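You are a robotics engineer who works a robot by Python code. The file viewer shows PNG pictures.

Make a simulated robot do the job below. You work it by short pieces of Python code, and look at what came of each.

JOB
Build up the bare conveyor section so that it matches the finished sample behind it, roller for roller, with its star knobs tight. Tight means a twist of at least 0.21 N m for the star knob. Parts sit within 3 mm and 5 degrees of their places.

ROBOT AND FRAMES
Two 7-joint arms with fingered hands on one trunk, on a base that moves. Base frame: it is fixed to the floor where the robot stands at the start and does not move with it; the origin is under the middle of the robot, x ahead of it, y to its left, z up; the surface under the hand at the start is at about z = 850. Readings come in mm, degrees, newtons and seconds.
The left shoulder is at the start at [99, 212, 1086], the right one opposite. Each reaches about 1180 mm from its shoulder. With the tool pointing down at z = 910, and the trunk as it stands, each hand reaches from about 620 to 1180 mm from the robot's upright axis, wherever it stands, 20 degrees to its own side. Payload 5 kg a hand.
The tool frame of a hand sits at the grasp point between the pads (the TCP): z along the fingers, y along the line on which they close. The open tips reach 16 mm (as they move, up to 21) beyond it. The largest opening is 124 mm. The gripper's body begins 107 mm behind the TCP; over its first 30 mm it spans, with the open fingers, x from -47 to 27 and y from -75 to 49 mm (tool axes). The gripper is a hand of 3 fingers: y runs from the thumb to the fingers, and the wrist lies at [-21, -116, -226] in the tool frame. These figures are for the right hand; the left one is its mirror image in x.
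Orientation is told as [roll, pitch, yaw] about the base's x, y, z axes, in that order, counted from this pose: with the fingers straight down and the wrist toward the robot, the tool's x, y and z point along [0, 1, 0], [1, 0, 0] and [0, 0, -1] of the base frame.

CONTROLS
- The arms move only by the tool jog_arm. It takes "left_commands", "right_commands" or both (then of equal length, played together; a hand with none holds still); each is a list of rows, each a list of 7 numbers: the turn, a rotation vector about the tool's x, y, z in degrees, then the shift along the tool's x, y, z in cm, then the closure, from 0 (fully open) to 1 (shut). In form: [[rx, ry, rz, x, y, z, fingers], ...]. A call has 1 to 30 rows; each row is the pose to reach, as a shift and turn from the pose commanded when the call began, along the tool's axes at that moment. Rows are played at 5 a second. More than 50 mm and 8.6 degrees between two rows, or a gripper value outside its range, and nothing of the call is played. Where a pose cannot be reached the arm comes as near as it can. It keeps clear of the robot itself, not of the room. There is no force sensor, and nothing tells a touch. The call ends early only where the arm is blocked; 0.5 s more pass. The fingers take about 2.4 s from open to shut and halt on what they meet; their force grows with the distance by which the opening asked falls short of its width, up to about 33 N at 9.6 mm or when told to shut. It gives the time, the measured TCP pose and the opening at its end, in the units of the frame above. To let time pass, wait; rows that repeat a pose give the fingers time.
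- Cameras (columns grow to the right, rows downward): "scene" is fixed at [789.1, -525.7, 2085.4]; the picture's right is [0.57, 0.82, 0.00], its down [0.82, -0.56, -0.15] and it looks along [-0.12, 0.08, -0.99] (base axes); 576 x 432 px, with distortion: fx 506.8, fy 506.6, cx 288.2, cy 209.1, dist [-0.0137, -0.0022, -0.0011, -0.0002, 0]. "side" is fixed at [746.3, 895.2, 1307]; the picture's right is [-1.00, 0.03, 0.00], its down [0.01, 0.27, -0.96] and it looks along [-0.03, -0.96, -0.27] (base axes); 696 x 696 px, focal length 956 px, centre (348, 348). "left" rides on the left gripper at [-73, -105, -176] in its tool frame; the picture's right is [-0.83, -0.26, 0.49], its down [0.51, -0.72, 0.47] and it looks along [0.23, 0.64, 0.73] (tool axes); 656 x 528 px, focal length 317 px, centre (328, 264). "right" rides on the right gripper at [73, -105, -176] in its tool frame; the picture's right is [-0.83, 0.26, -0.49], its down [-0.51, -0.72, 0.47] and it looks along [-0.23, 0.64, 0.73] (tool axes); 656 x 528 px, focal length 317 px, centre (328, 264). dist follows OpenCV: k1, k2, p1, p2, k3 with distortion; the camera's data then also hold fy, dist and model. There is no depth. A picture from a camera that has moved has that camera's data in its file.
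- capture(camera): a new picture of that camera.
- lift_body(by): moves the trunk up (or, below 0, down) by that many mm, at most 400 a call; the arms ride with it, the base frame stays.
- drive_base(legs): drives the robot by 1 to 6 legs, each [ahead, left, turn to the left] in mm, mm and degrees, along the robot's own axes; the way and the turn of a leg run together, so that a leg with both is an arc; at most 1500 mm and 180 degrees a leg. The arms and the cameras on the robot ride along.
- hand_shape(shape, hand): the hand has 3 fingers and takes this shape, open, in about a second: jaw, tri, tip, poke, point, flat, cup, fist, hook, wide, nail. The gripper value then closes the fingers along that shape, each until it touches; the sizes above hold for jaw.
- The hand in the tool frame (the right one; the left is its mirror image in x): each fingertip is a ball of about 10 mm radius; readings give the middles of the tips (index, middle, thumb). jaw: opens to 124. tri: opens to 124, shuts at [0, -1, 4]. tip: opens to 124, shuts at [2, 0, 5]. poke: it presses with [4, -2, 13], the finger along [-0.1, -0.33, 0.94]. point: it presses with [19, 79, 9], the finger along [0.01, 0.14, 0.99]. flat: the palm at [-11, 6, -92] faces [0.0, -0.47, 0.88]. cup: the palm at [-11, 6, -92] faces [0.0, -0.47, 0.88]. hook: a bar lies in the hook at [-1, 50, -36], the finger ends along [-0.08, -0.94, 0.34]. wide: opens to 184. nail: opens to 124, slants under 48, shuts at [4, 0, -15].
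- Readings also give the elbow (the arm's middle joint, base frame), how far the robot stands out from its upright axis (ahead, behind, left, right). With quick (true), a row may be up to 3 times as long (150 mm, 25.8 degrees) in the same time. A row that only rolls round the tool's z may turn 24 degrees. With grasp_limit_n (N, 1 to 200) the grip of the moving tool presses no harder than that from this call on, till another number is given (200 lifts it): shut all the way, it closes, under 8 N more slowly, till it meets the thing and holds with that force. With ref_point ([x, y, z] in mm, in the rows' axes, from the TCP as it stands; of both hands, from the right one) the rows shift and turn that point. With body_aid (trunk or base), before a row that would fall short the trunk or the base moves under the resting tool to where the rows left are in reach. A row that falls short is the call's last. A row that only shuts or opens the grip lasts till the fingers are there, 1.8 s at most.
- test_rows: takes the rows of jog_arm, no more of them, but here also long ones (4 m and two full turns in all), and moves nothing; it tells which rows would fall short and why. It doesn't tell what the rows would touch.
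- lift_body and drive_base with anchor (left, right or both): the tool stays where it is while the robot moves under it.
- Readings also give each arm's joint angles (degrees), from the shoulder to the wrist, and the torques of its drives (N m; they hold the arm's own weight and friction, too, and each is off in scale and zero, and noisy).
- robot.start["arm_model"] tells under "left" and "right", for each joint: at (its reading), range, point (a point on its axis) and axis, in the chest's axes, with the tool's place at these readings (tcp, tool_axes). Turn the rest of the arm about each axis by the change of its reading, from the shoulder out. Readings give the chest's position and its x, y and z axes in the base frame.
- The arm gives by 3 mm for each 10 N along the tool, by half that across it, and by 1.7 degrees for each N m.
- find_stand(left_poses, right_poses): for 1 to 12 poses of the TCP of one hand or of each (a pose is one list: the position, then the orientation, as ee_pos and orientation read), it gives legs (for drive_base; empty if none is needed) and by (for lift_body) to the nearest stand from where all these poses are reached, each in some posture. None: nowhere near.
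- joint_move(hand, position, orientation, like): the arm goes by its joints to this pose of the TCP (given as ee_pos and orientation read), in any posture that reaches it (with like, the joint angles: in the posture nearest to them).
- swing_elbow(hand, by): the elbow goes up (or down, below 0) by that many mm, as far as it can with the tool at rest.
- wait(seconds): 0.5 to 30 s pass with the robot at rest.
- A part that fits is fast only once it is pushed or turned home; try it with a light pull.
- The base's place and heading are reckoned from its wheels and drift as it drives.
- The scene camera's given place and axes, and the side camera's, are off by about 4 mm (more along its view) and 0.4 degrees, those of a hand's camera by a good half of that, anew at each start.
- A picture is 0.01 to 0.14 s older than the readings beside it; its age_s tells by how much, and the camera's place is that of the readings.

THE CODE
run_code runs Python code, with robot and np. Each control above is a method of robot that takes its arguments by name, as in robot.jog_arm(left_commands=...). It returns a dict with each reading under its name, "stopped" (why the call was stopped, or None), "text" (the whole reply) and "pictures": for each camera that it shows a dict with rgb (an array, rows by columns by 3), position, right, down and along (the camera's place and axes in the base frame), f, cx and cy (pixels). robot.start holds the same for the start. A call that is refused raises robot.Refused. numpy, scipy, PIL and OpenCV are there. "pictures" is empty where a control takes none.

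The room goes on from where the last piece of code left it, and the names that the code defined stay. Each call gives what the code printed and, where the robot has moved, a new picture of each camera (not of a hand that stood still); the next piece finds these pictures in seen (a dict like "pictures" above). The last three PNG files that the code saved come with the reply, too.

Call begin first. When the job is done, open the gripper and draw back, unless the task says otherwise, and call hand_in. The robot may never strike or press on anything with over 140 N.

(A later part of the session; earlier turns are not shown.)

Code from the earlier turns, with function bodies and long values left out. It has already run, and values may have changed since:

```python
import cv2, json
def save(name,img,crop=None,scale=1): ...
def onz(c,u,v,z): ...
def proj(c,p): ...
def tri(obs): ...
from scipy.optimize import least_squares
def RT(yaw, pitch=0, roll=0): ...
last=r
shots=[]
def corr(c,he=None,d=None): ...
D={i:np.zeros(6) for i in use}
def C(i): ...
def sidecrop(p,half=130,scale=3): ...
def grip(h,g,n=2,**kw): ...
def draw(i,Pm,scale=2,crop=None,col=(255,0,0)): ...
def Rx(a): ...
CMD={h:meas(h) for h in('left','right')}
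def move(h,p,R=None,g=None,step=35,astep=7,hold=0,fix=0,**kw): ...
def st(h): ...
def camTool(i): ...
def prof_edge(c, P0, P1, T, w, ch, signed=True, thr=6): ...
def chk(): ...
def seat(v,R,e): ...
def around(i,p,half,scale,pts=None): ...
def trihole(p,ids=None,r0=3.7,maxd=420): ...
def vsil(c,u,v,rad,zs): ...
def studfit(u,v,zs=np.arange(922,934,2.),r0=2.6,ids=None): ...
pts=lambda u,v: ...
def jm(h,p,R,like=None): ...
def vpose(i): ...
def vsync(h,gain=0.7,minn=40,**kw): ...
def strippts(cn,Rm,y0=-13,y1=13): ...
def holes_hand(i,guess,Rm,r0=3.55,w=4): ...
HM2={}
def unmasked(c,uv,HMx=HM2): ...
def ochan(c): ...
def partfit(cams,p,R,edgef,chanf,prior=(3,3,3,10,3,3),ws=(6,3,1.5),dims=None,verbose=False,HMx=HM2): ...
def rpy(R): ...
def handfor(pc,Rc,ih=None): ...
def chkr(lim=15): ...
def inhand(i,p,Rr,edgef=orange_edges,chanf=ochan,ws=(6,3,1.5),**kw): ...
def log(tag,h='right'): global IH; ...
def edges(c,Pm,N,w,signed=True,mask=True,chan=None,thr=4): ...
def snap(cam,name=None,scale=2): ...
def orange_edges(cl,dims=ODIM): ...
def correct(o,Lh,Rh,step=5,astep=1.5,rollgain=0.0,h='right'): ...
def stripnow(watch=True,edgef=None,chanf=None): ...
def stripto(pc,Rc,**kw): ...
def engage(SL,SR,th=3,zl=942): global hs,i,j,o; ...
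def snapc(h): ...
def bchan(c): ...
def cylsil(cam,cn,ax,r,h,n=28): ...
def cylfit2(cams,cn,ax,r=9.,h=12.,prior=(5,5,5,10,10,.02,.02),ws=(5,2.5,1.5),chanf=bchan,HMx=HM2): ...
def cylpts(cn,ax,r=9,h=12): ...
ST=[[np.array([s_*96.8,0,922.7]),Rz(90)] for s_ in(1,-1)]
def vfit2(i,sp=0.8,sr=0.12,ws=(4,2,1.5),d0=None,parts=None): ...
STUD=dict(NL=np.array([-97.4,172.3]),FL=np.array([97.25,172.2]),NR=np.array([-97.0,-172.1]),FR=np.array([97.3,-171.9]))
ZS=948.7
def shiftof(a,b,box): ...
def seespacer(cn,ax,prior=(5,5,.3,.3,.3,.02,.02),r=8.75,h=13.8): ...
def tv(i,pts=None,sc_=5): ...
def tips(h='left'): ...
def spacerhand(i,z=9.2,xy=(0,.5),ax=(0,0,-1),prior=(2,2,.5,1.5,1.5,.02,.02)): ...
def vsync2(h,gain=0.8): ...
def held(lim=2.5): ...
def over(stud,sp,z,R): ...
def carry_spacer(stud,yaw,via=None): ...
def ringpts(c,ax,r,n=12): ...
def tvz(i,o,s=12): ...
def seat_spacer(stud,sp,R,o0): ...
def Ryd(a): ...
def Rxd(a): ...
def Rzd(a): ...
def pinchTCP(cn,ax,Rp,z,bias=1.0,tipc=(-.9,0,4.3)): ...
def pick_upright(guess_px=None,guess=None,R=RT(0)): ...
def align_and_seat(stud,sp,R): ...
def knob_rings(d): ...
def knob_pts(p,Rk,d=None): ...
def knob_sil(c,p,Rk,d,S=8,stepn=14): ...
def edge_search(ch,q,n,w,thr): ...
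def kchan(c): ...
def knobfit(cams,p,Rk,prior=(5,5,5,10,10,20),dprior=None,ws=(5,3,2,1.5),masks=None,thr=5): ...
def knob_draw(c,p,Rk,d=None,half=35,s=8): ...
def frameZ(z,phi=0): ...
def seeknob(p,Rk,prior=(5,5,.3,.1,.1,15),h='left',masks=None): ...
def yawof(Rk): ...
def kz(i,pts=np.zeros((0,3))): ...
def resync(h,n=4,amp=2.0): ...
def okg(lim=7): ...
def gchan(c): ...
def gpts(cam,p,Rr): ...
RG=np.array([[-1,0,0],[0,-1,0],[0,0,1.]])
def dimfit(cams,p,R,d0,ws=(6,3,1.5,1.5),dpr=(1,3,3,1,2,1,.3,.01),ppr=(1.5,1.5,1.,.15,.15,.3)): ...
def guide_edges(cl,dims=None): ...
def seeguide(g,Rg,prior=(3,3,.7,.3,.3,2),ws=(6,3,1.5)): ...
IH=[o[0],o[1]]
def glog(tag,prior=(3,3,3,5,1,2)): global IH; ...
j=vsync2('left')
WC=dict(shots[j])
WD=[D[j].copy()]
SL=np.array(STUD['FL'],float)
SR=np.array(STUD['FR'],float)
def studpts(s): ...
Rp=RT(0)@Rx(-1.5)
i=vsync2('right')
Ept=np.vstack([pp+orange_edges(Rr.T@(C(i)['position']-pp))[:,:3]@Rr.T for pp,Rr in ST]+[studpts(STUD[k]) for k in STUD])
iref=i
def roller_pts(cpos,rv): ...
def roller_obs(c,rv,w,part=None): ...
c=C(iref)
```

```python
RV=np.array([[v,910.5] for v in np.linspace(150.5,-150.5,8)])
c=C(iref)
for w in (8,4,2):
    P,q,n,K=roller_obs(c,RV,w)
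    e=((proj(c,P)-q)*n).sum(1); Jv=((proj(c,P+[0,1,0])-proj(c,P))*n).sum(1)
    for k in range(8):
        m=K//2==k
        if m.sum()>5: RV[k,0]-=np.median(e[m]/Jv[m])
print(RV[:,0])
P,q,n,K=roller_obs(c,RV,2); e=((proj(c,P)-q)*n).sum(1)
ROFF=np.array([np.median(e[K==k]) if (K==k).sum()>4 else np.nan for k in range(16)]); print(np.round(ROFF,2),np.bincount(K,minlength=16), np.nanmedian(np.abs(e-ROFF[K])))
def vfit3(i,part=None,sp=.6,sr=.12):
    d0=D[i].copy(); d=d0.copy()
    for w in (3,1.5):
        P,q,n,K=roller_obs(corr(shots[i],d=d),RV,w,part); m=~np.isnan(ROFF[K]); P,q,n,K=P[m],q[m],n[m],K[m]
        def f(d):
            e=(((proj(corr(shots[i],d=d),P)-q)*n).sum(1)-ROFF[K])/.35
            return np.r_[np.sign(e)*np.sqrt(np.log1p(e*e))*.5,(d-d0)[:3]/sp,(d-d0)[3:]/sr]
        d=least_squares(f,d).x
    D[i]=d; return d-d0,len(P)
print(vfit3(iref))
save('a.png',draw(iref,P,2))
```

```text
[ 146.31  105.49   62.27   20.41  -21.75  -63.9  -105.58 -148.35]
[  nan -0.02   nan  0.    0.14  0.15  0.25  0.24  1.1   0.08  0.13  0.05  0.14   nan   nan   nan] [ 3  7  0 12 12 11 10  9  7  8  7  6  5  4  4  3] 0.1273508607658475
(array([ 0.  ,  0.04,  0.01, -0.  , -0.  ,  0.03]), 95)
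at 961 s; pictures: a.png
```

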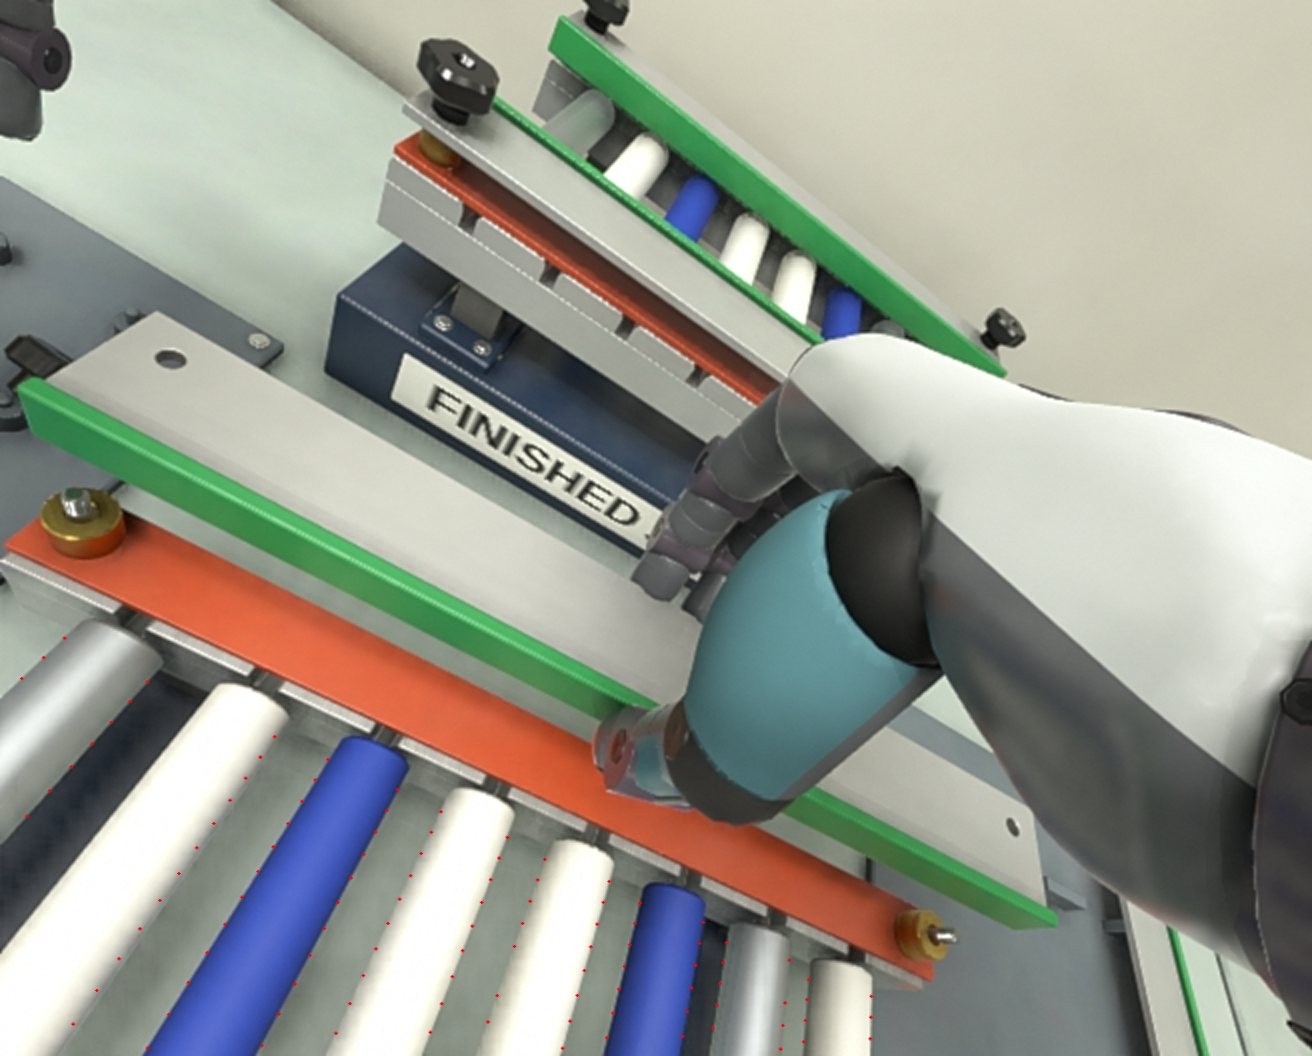

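```python
def gnow():
    global IH
    i=snapc('right'); oi=partfit([camTool(i)],IH[0],IH[1],guide_edges,gchan,prior=(3,3,3,3,1,2),ws=(6,3,1.5)); IH=[oi[0],oi[1]]
    p,Rr=vpose(i); dd=vfit3(i,(p+Rr@IH[0],Rr@IH[1])); p,Rr=vpose(i); p1,R1=p+Rr@IH[0],Rr@IH[1]
    j=snap('left'); D[j]=WD[0]; shots[j]['position']=WC['position']
    for k in('right','down','along','pose'): shots[j][k]=WC[k]
    o=partfit([C(j)],p1,R1,guide_edges,gchan,prior=(2,2,.3,.3,.03,.01),ws=(5,2.5,1.5))
    hs=[o[0]+s_*172*o[1][:,0] for s_ in(1,-1)]; hs.sort(key=lambda h:-h[1])
    print('L',hs[0],'R',hs[1],'| eL',hs[0][:2]-SL,'eR',hs[1][:2]-SR,'| watcher-right',o[0]-p1,'roll',round(np.degrees(np.arcsin(o[1][2,1])),1),'inhand',IH[0],o[2:],dd[1],'gap',last['right_finger_gap'])
    return i,j,o,hs
def gview(i,j,o):
    return np.hstack([around(j,np.array([*SL,ZS]),40,7,np.vstack([gpts(C(j),o[0],o[1]),studpts(SL)[:10]])),around(i,np.array([*SR,ZS]),35,8,studpts(SR)[:10]),sidecrop(np.array([*SL,945.]),35,8)])
p,Rr=CMD['right']; o=(p+Rr@IH[0],Rr@IH[1])
correct(o,[*SL,974],[*SR,978],step=10)
i,j,o,hs=gnow()
correct(o,[*SL,957],[*SR,969],step=5)
i,j,o,hs=gnow(); save('a.png',gview(i,j,o))
```

```text
L [ 96.33 171.67 974.22] R [  96.98 -172.32  977.27] | eL [-0.92 -0.53] eR [-0.32 -0.42] | watcher-right [-0.28  0.42  0.07] roll 0.7 inhand [-0.39  9.34  2.68] (22, 0.17) 146 gap 38.4
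L [ 96.92 173.07 957.02] R [  97.24 -170.73  968.8 ] | eL [-0.33  0.87] eR [-0.06  1.17] | watcher-right [-0.92  0.43  0.04] roll 0.7 inhand [-0.43  9.31  2.68] (23, 0.16) 135 gap 38.4
at 963 s; pictures: scene, right, side, a.png
```

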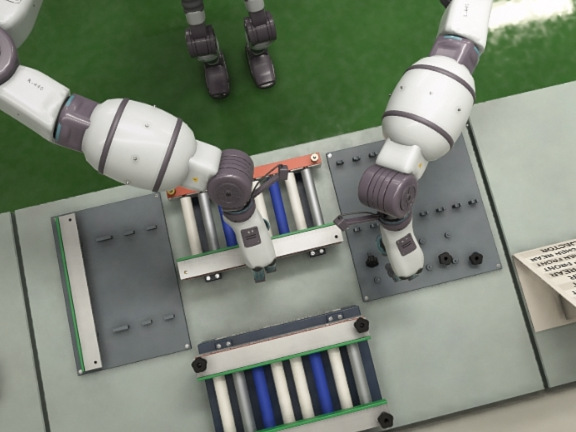

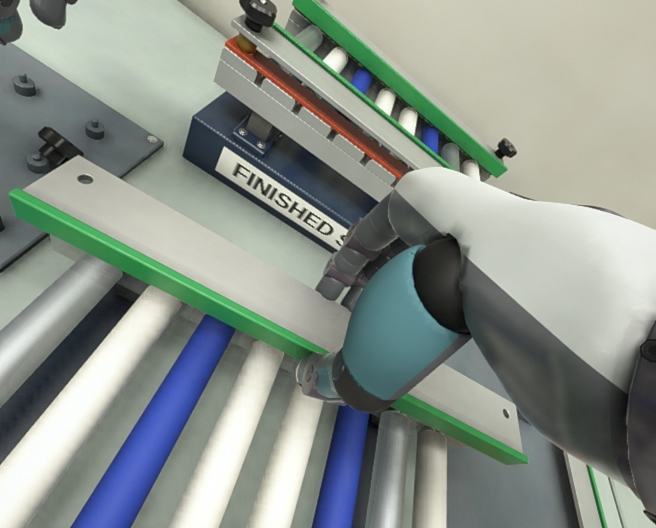

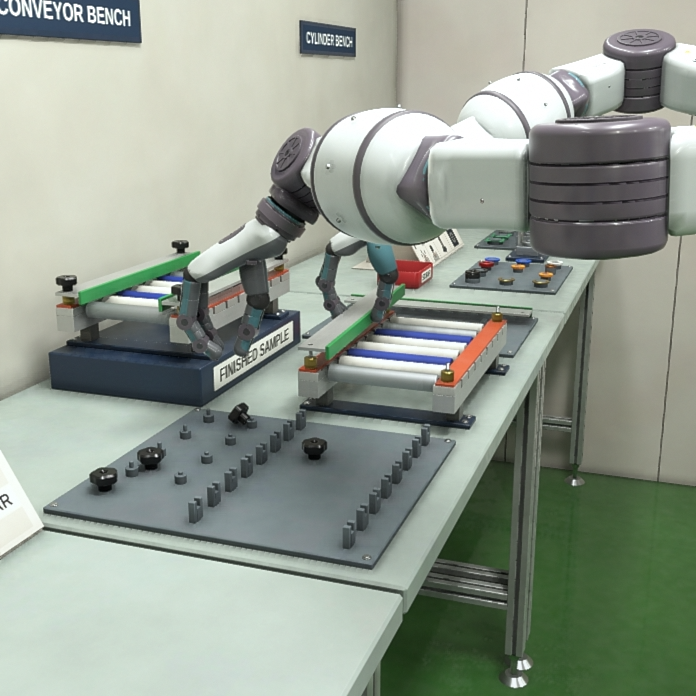

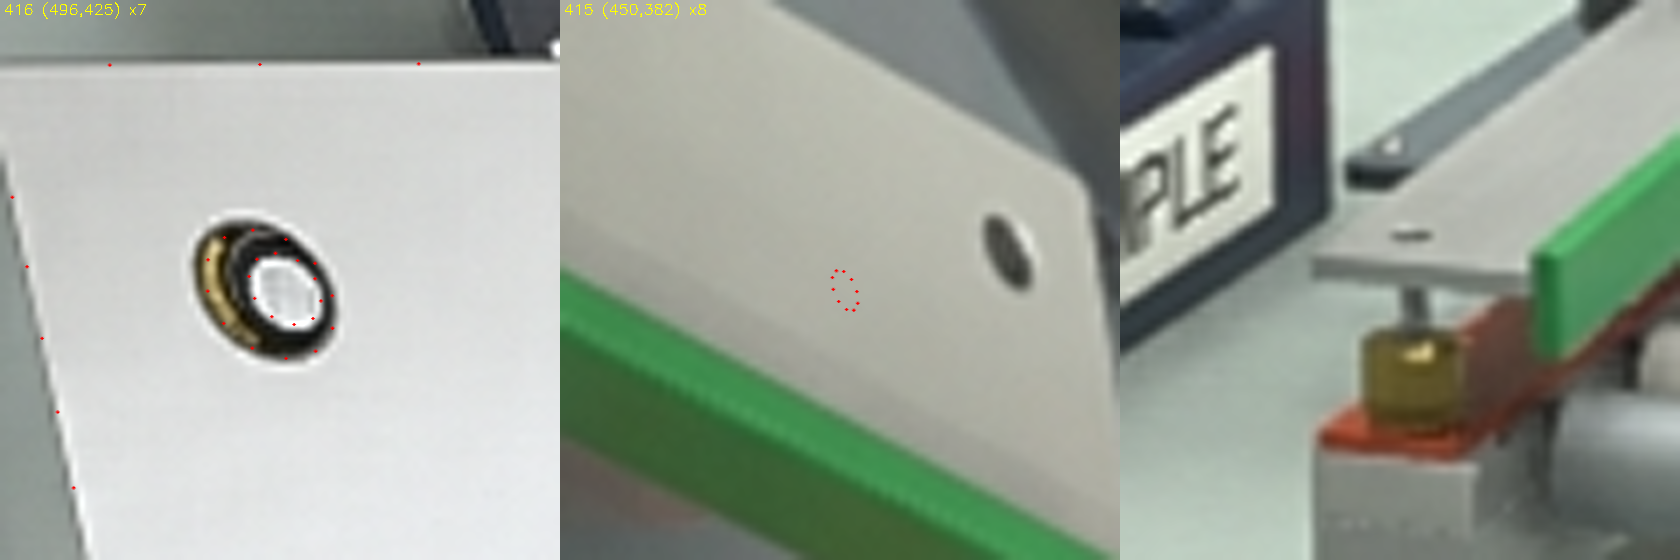

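```python
SL=np.array(STUD['FL'],float)+[0,-.15]
correct(o,[*SL,955],[*SR,968],step=3); i,j,o,hs=gnow(); a=gview(i,j,o)
assert np.linalg.norm(hs[0][:2]-SL)<1.0
correct(o,[*SL,947],[*SR,961],step=3); i,j,o,hs=gnow(); b=gview(i,j,o)
assert hs[0][2]<949.5
correct(o,[*SL,945],[*SR,955.5],step=3,astep=.6); i,j,o,hs=gnow(); c_=gview(i,j,o)
save('a.png',np.vstack([a,b,c_]))
```

```text
L [ 97.15 172.06 955.2 ] R [  97.14 -171.69  968.22] | eL [-0.1   0.01] eR [-0.16  0.21] | watcher-right [-0.83  0.52  0.06] roll 0.8 inhand [-0.46  9.34  2.7 ] (24, 0.23) 140 gap 38.4
L [ 97.4  172.29 946.93] R [  97.74 -171.46  959.98] | eL [0.15 0.24] eR [0.44 0.44] | watcher-right [-0.49  0.39  0.05] roll 0.6 inhand [-0.36  9.34  2.71] (24, 0.42) 135 gap 38.4
L [ 97.39 171.25 945.37] R [  97.55 -172.62  954.79] | eL [ 0.14 -0.8 ] eR [ 0.25 -0.72] | watcher-right [-0.56  0.43  0.04] roll 0.7 inhand [-0.41  9.35  2.69] (23, 0.26) 131 gap 38.4
at 965 s; pictures: scene, right, side, a.png
```

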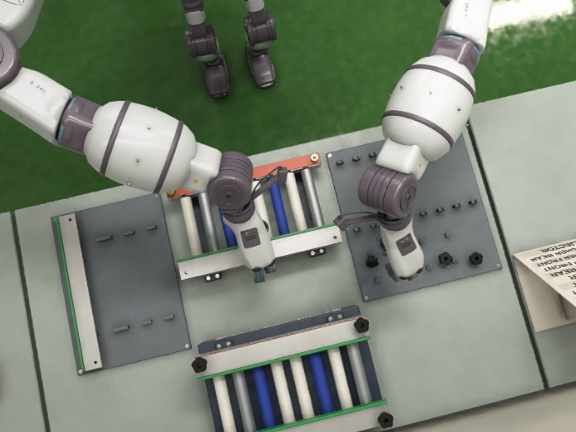

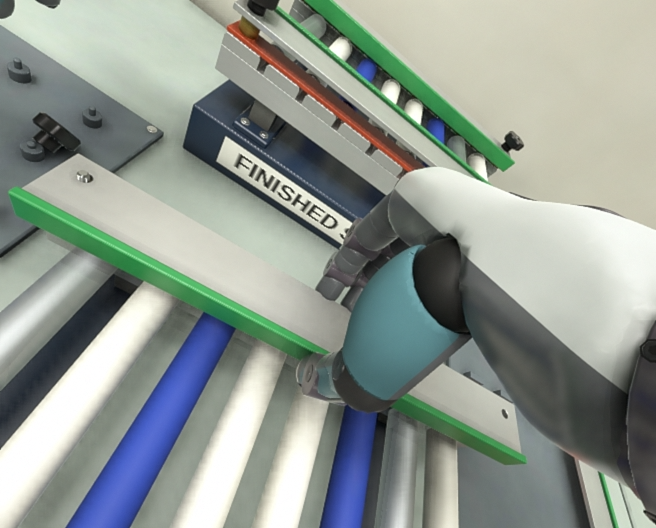

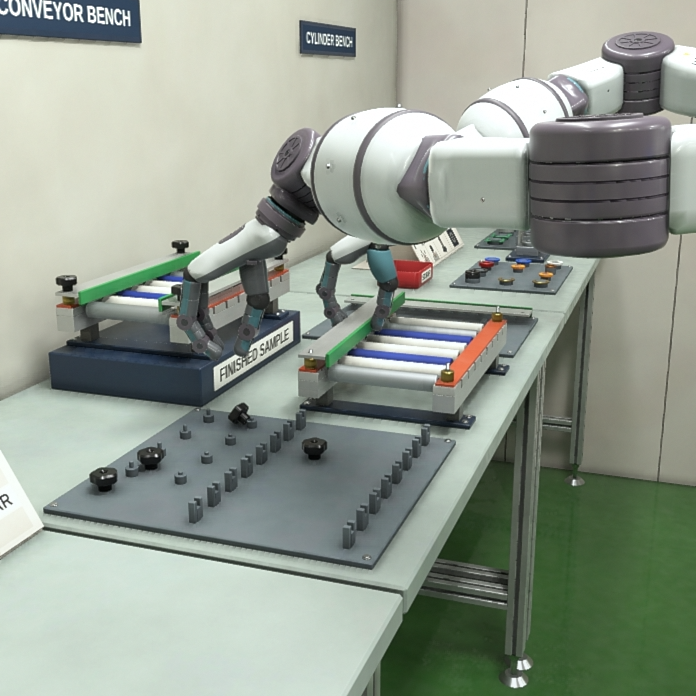

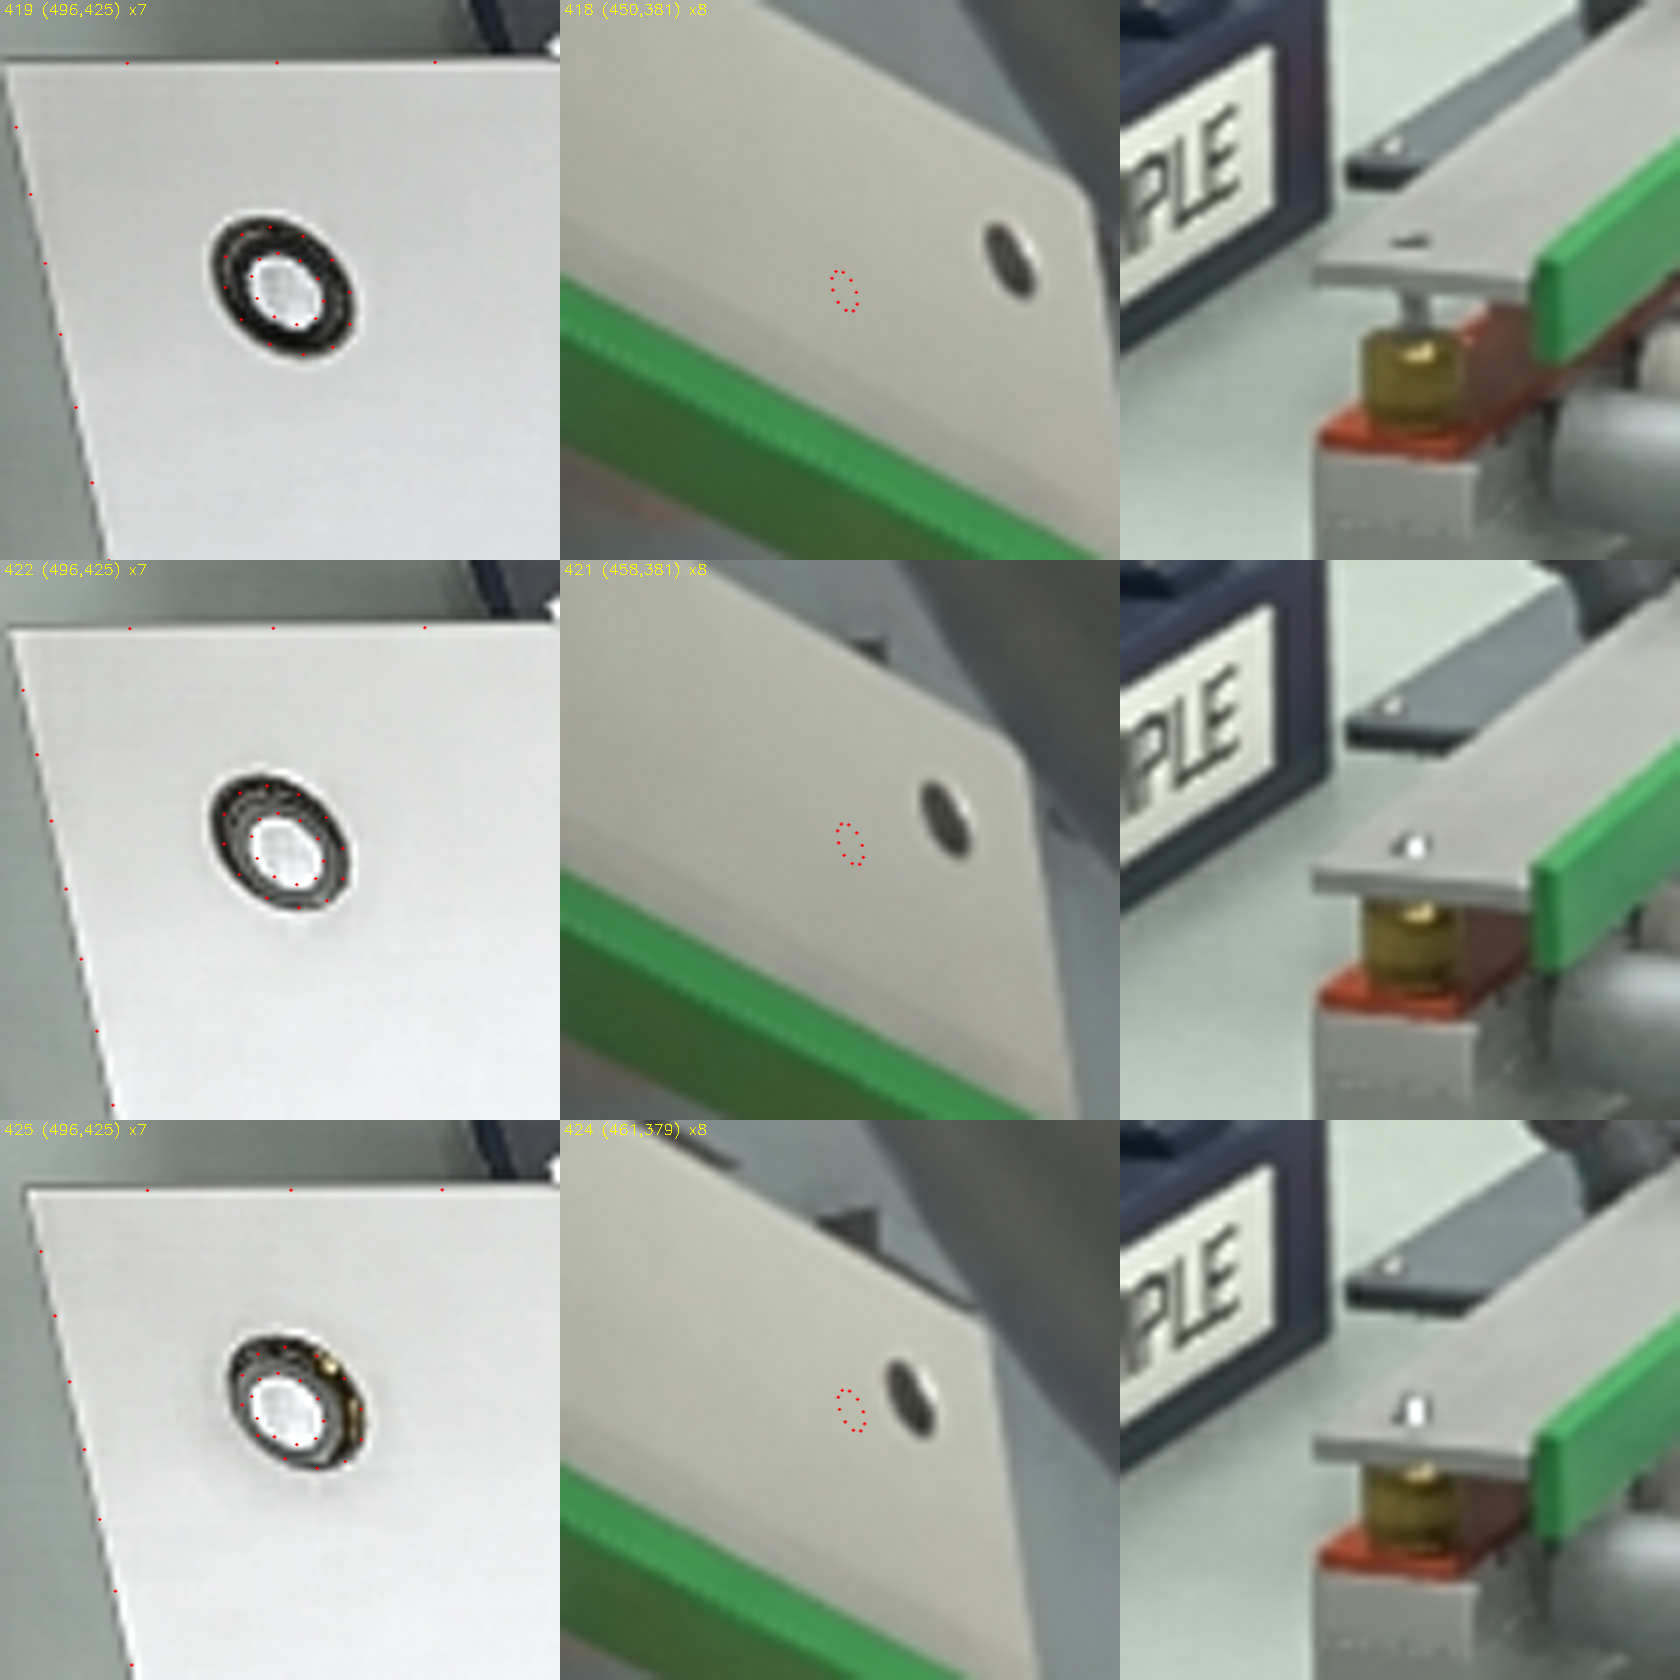

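```python
correct(o,[*SL,944.5],[*SR,946.5],step=3,astep=.6); i,j,o,hs=gnow(); a=gview(i,j,o)
if hs[1][2]<949.5:
    correct(o,[*SL,940.8],[*SR,940.8],step=2.5,astep=.6); i,j,o,hs=gnow(); a=np.vstack([a,gview(i,j,o)])
save('a.png',a)
```

```text
L [ 97.45 171.61 944.03] R [  97.05 -172.36  949.03] | eL [ 0.2  -0.44] eR [-0.25 -0.46] | watcher-right [-0.43  0.61  0.05] roll 0.5 inhand [-0.65  9.23  2.61] (24, 0.16) 123 gap 38.4
L [ 97.91 172.45 943.27] R [  97.68 -171.55  943.24] | eL [0.66 0.4 ] eR [0.38 0.35] | watcher-right [0.43 0.26 0.06] roll 0.1 inhand [-0.47  9.28  2.23] (26, 0.23) 122 gap 38.4
at 967 s; pictures: scene, right, side, a.png
```

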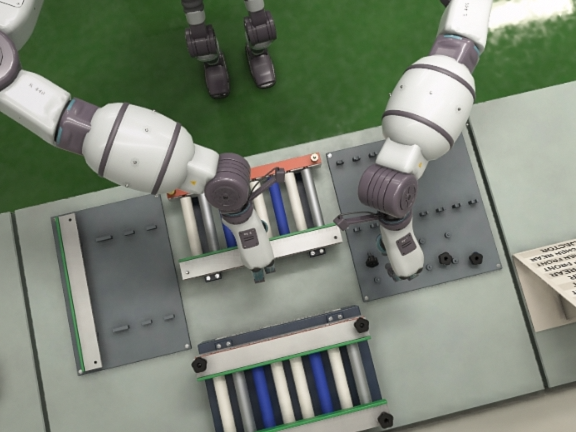

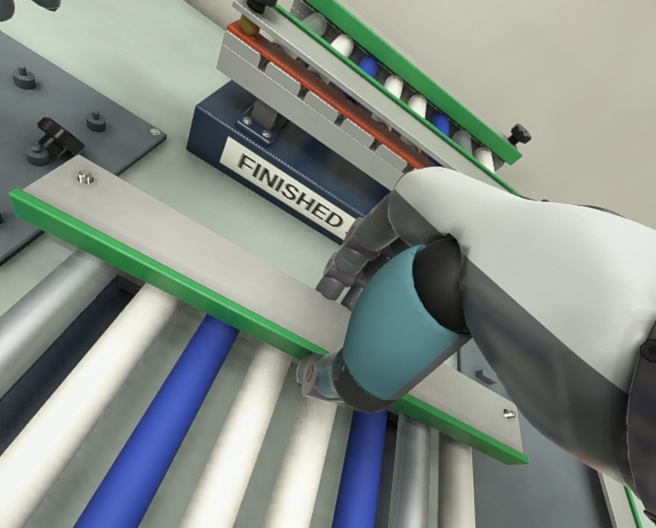

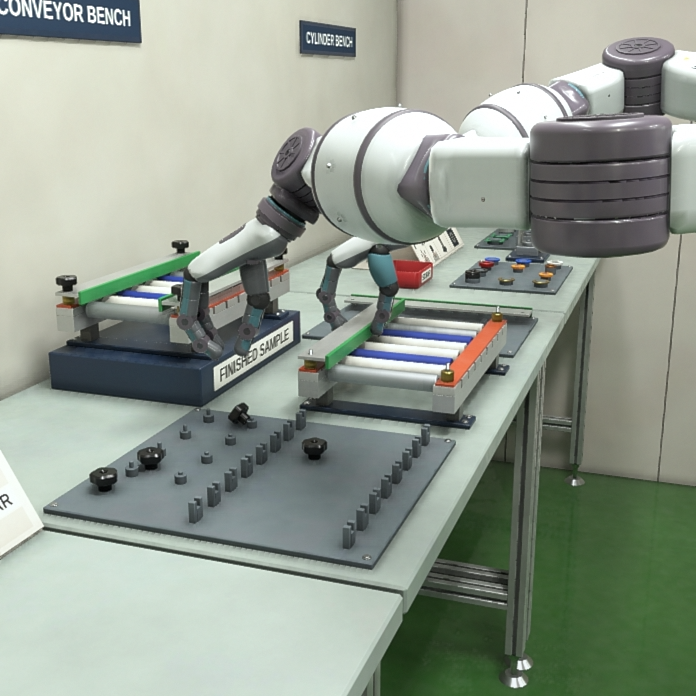

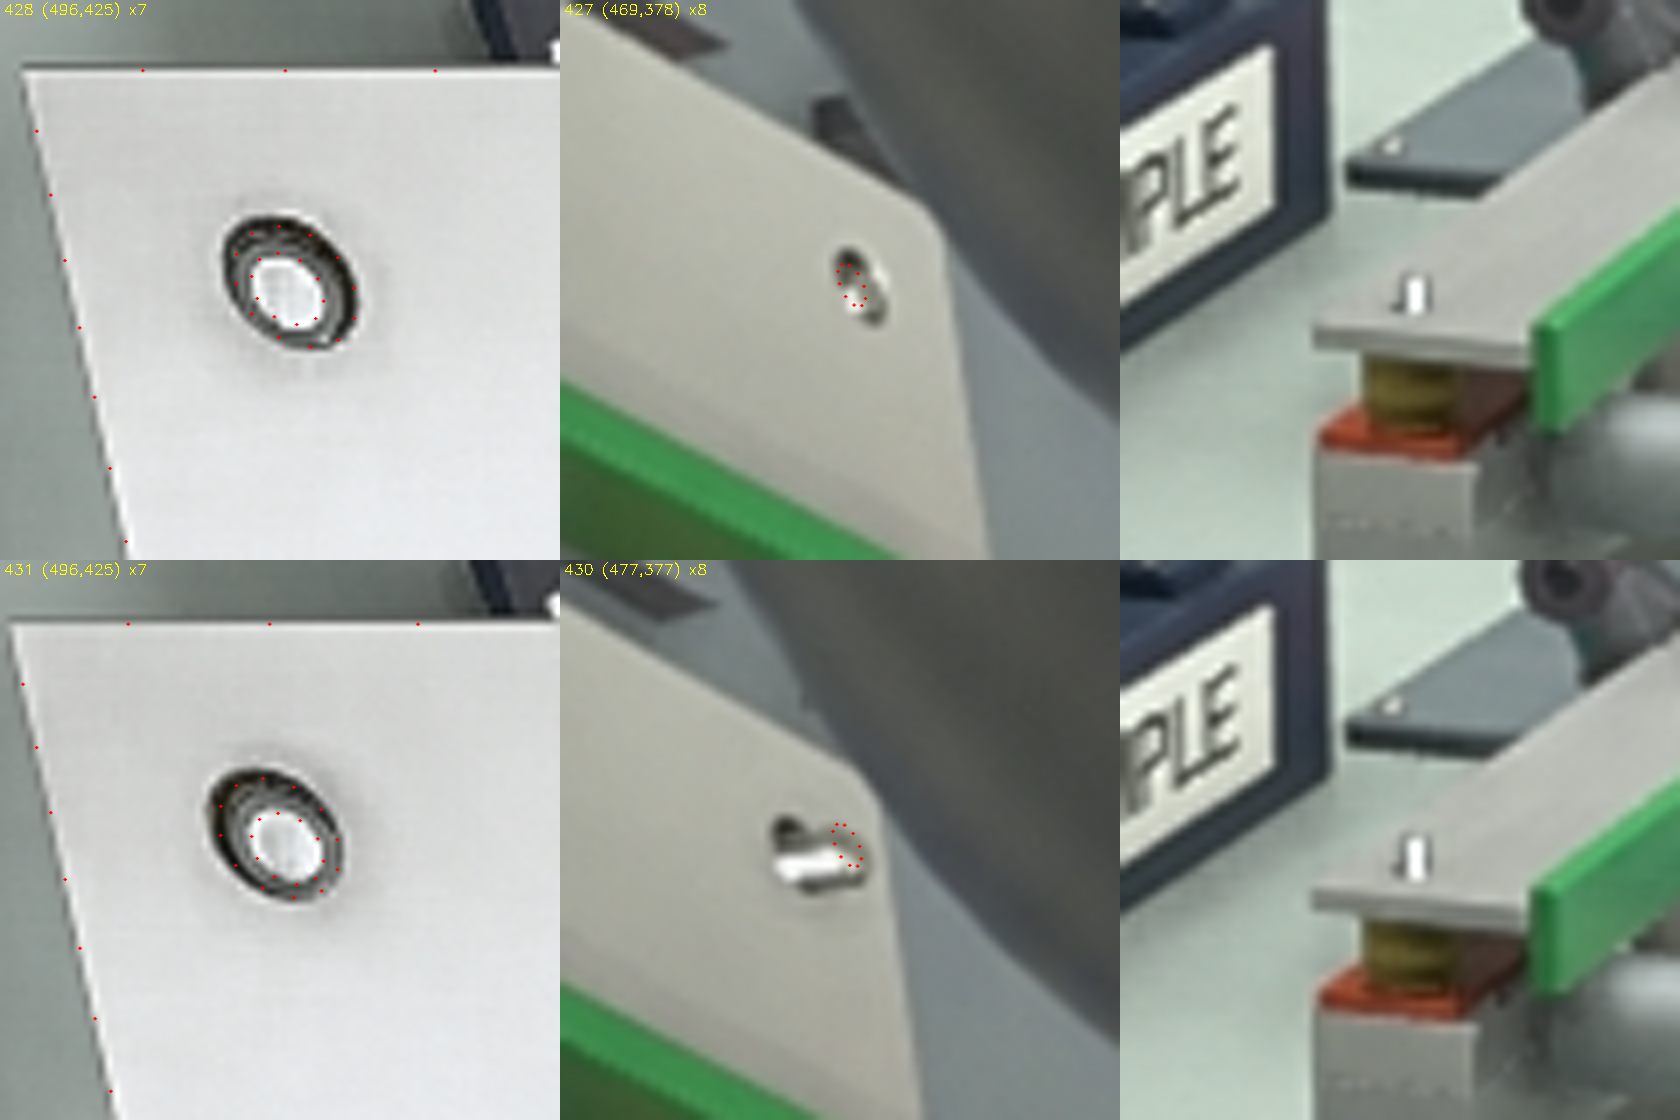

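```python
st('right')
grip('right',0.55,3)
p,Rr=CMD['right']; move('right',p+[0,0,25],Rr,step=8)
move('right',p+[-20,0,45],RT(0),step=15)
i=snapc('right'); vfit3(i,(o[0],o[1])); j=snap('left'); D[j]=WD[0]; shots[j]['position']=WC['position']
for k in('right','down','along','pose'): shots[j][k]=WC[k]
oo=partfit([C(i),C(j)],o[0],o[1],guide_edges,gchan,prior=(1,1,3,6,1,.5),ws=(6,3,1.5)); print(oo[0],'roll',np.degrees(np.arcsin(oo[1][2,1])),'pitch',np.degrees(np.arcsin(oo[1][2,0])),oo[2:])
save('a.png',gview(i,j,oo))
ks=snap('side'); save('b.png',np.hstack([around(ks,np.array([97,172,940.]),35,10),around(ks,np.array([290,172,1000.]),35,10)]))
```

```text
right p [ 88.4   1.5 945.6] err [0.1 0.5 2.5] rpy [ 0.5 -1.6 -0.2] gap 38.4 q [ 126   29 -114   91   58  -56   78]
[ 97.33   0.63 944.26] roll -8.705284305413166 pitch -0.2500381781852356 (148, 0.12)
at 971 s; pictures: scene, right, side, a.png, b.png
```

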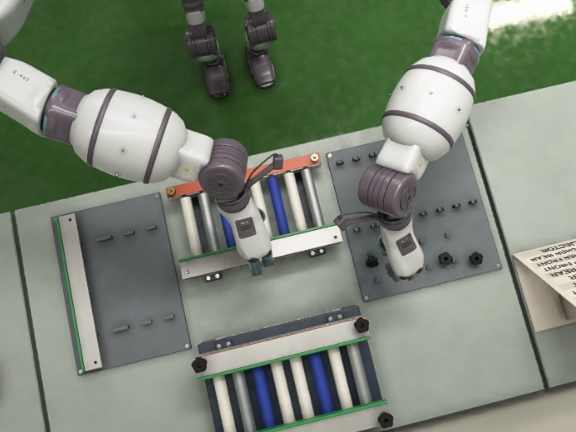

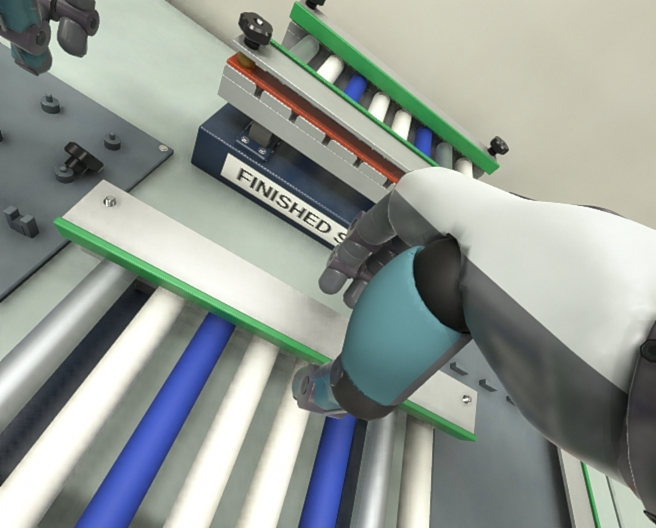

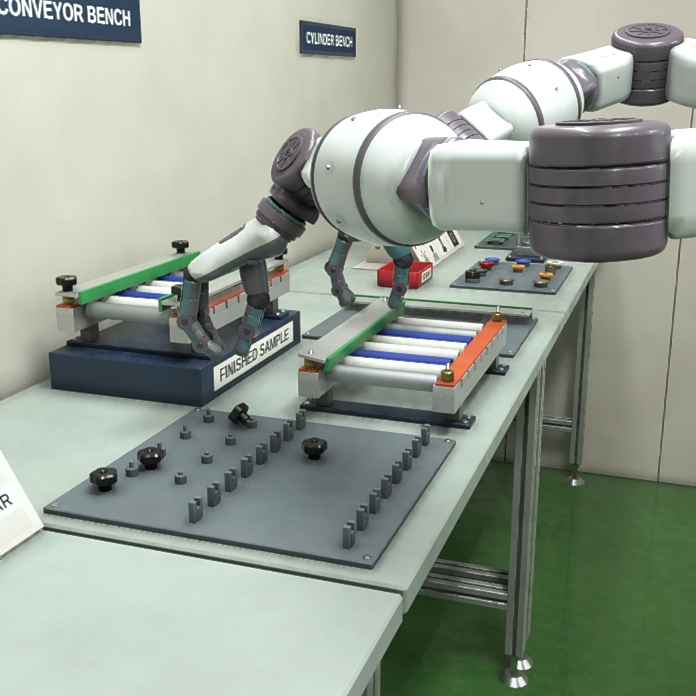

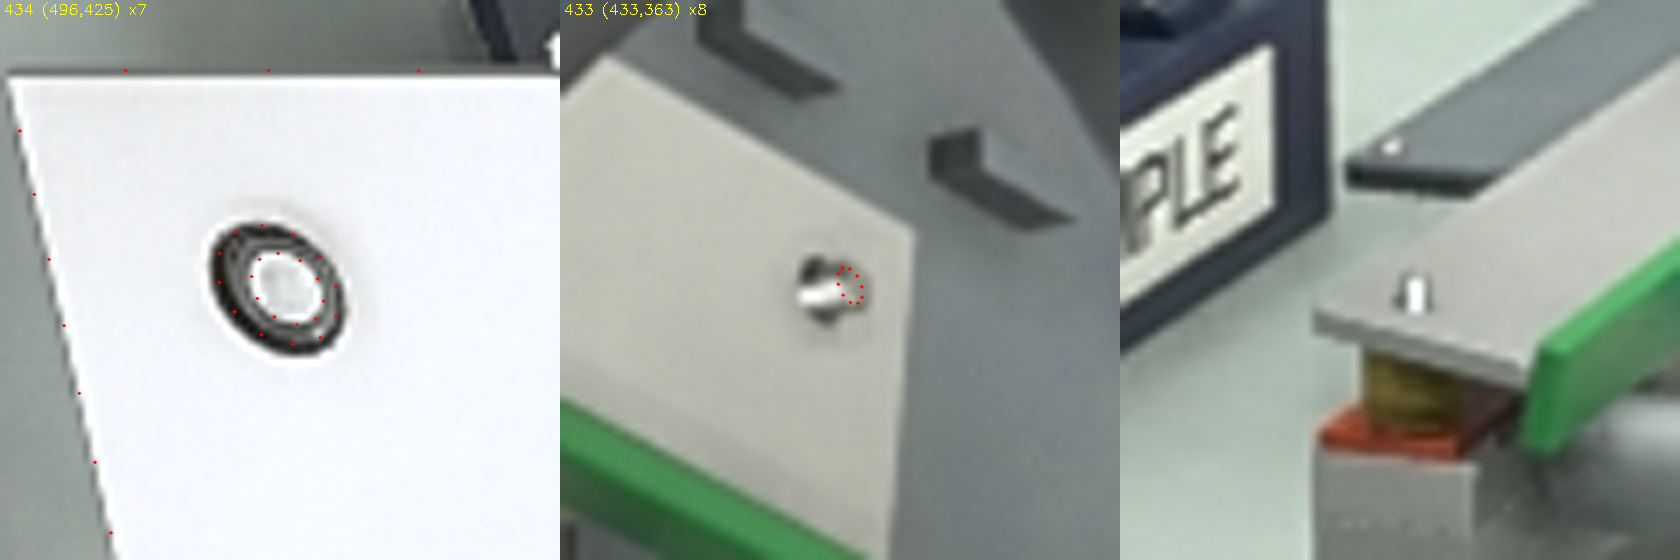

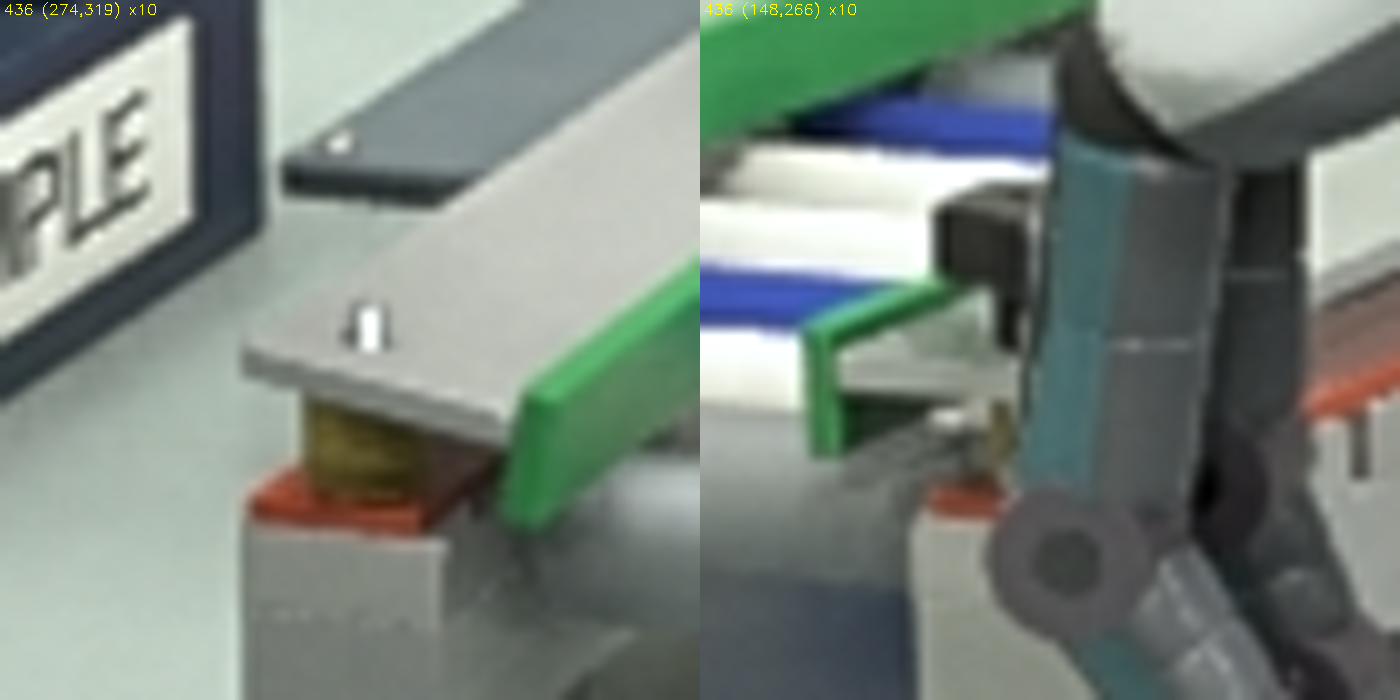

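```python
ks2=snap('side')
RN=np.array([[0,1,0],[-1,0,0],[0,0,1.]])   # near rail: x=-v, y=+u
RF=np.array([[0,-1,0],[1,0,0],[0,0,1.]])
# sample near strip + guide in two right-hand pictures and a left one
print(tri([(C(iref),230,30.5),(C(404),436,86)]))
kn=tri([(C(iref),231.5,30.5),(C(404),436,86)])[0]
zg=kn[2]-21.3
for ii in (iref,i,404):
    og=partfit([C(ii)],np.array([kn[0],kn[1]-172,zg]),RN,guide_edges,gchan,prior=(1,.3,3,.2,.2,.2),ws=(5,3,1.5))
    os_=partfit([C(ii)],np.array([og[0][0],og[0][1],zg-18]),RN,orange_edges,lambda c:ochan(c)[:1],prior=(.5,.1,3,.2,.2,.2),ws=(5,3,1.5))
    print(ii,og[0],og[2:],os_[0],os_[2:],og[0][2]-os_[0][2])
def zread(c,u,v,rows):
    return None
im=around(348,np.array([kn[0],186,zg-8]),25,14,np.array([[kn[0]+du,186,z] for du in(-13,0,13) for z in(zg,zg-4,zg-18,zg-21)]))
im2=around(432,np.array([97,186,935.]),25,14,np.array([[97+du,186,z] for du in(-13,0,13) for z in(940.5,936.5,922.5,919.5)]))
print(shots[432]['cam']); save('a.png',np.hstack([im,im2]))
```

```text
(array([ 291.41,  172.18, 1025.65]), [array([ 0.5, -0.4]), array([-0.1,  0.9])])
412 [ 293.18    0.17 1003.31] (63, 0.32) [293.19   0.11 982.42] (50, 0.13) 20.898861665164645
433 [ 293.19    0.02 1003.33] (75, 0.55) [293.2   -0.66 983.63] (51, 0.18) 19.7016867433681
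404 [ 293.18    0.01 1002.55] (28, 0.08) [293.17   0.05 983.17] (19, 0.07) 19.377076006500488
side
at 971 s; pictures: a.png
```

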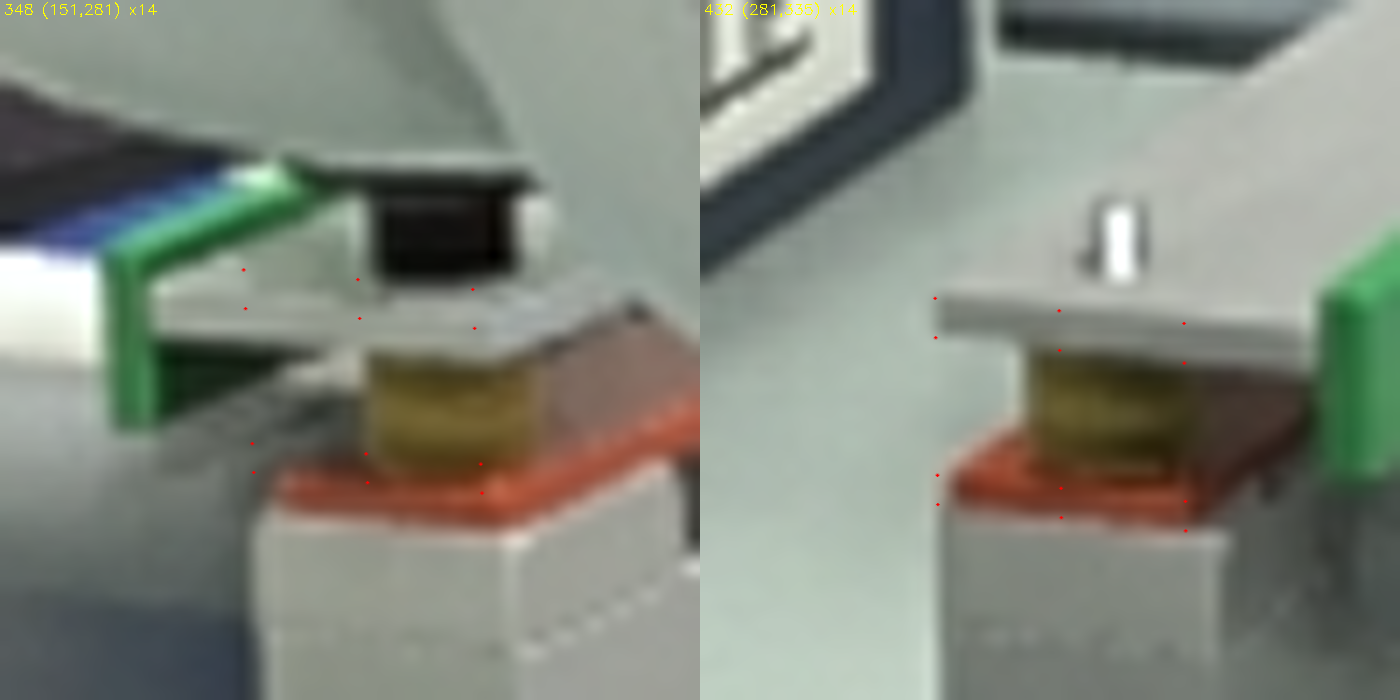

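```python
GF=(oo[0].copy(),oo[1].copy())
move('right',[68,-100,1010],RT(0),step=30)
move('right',[70,-380,1000],RT(-20),step=35)
Rp=RT(-90)@Rx(-1.5)
move('right',[75,-444,950],Rp,step=20)
move('right',[75,-444.5,908],Rp,step=12)
g4=np.array([75,-434.7,878.8])
i,g,Rg,o=seeguide(g4,RG); st('right'); print(tips('right'))
save('a.png',draw(camTool(i),gpts(camTool(i),o[0],o[1]),2))
```

```text
tool [  0.07 -12.43  28.49] bench [  75.04 -432.84  879.13] [  0.22  -0.05 179.82] (116, 0.08)
right p [  74.8 -444.6  907.6] err [-0.1 -0.1 -0.3] rpy [ -0.1  -1.6 -89.9] gap 55.0 q [ 124   43 -118   72   68  -89  121]
(55.0, [[8.2, 38.1, 4.8], [-16.0, 38.2, 4.7], [0.0, -39.0, 3.3]])
at 979 s; pictures: scene, right, side, a.png
```

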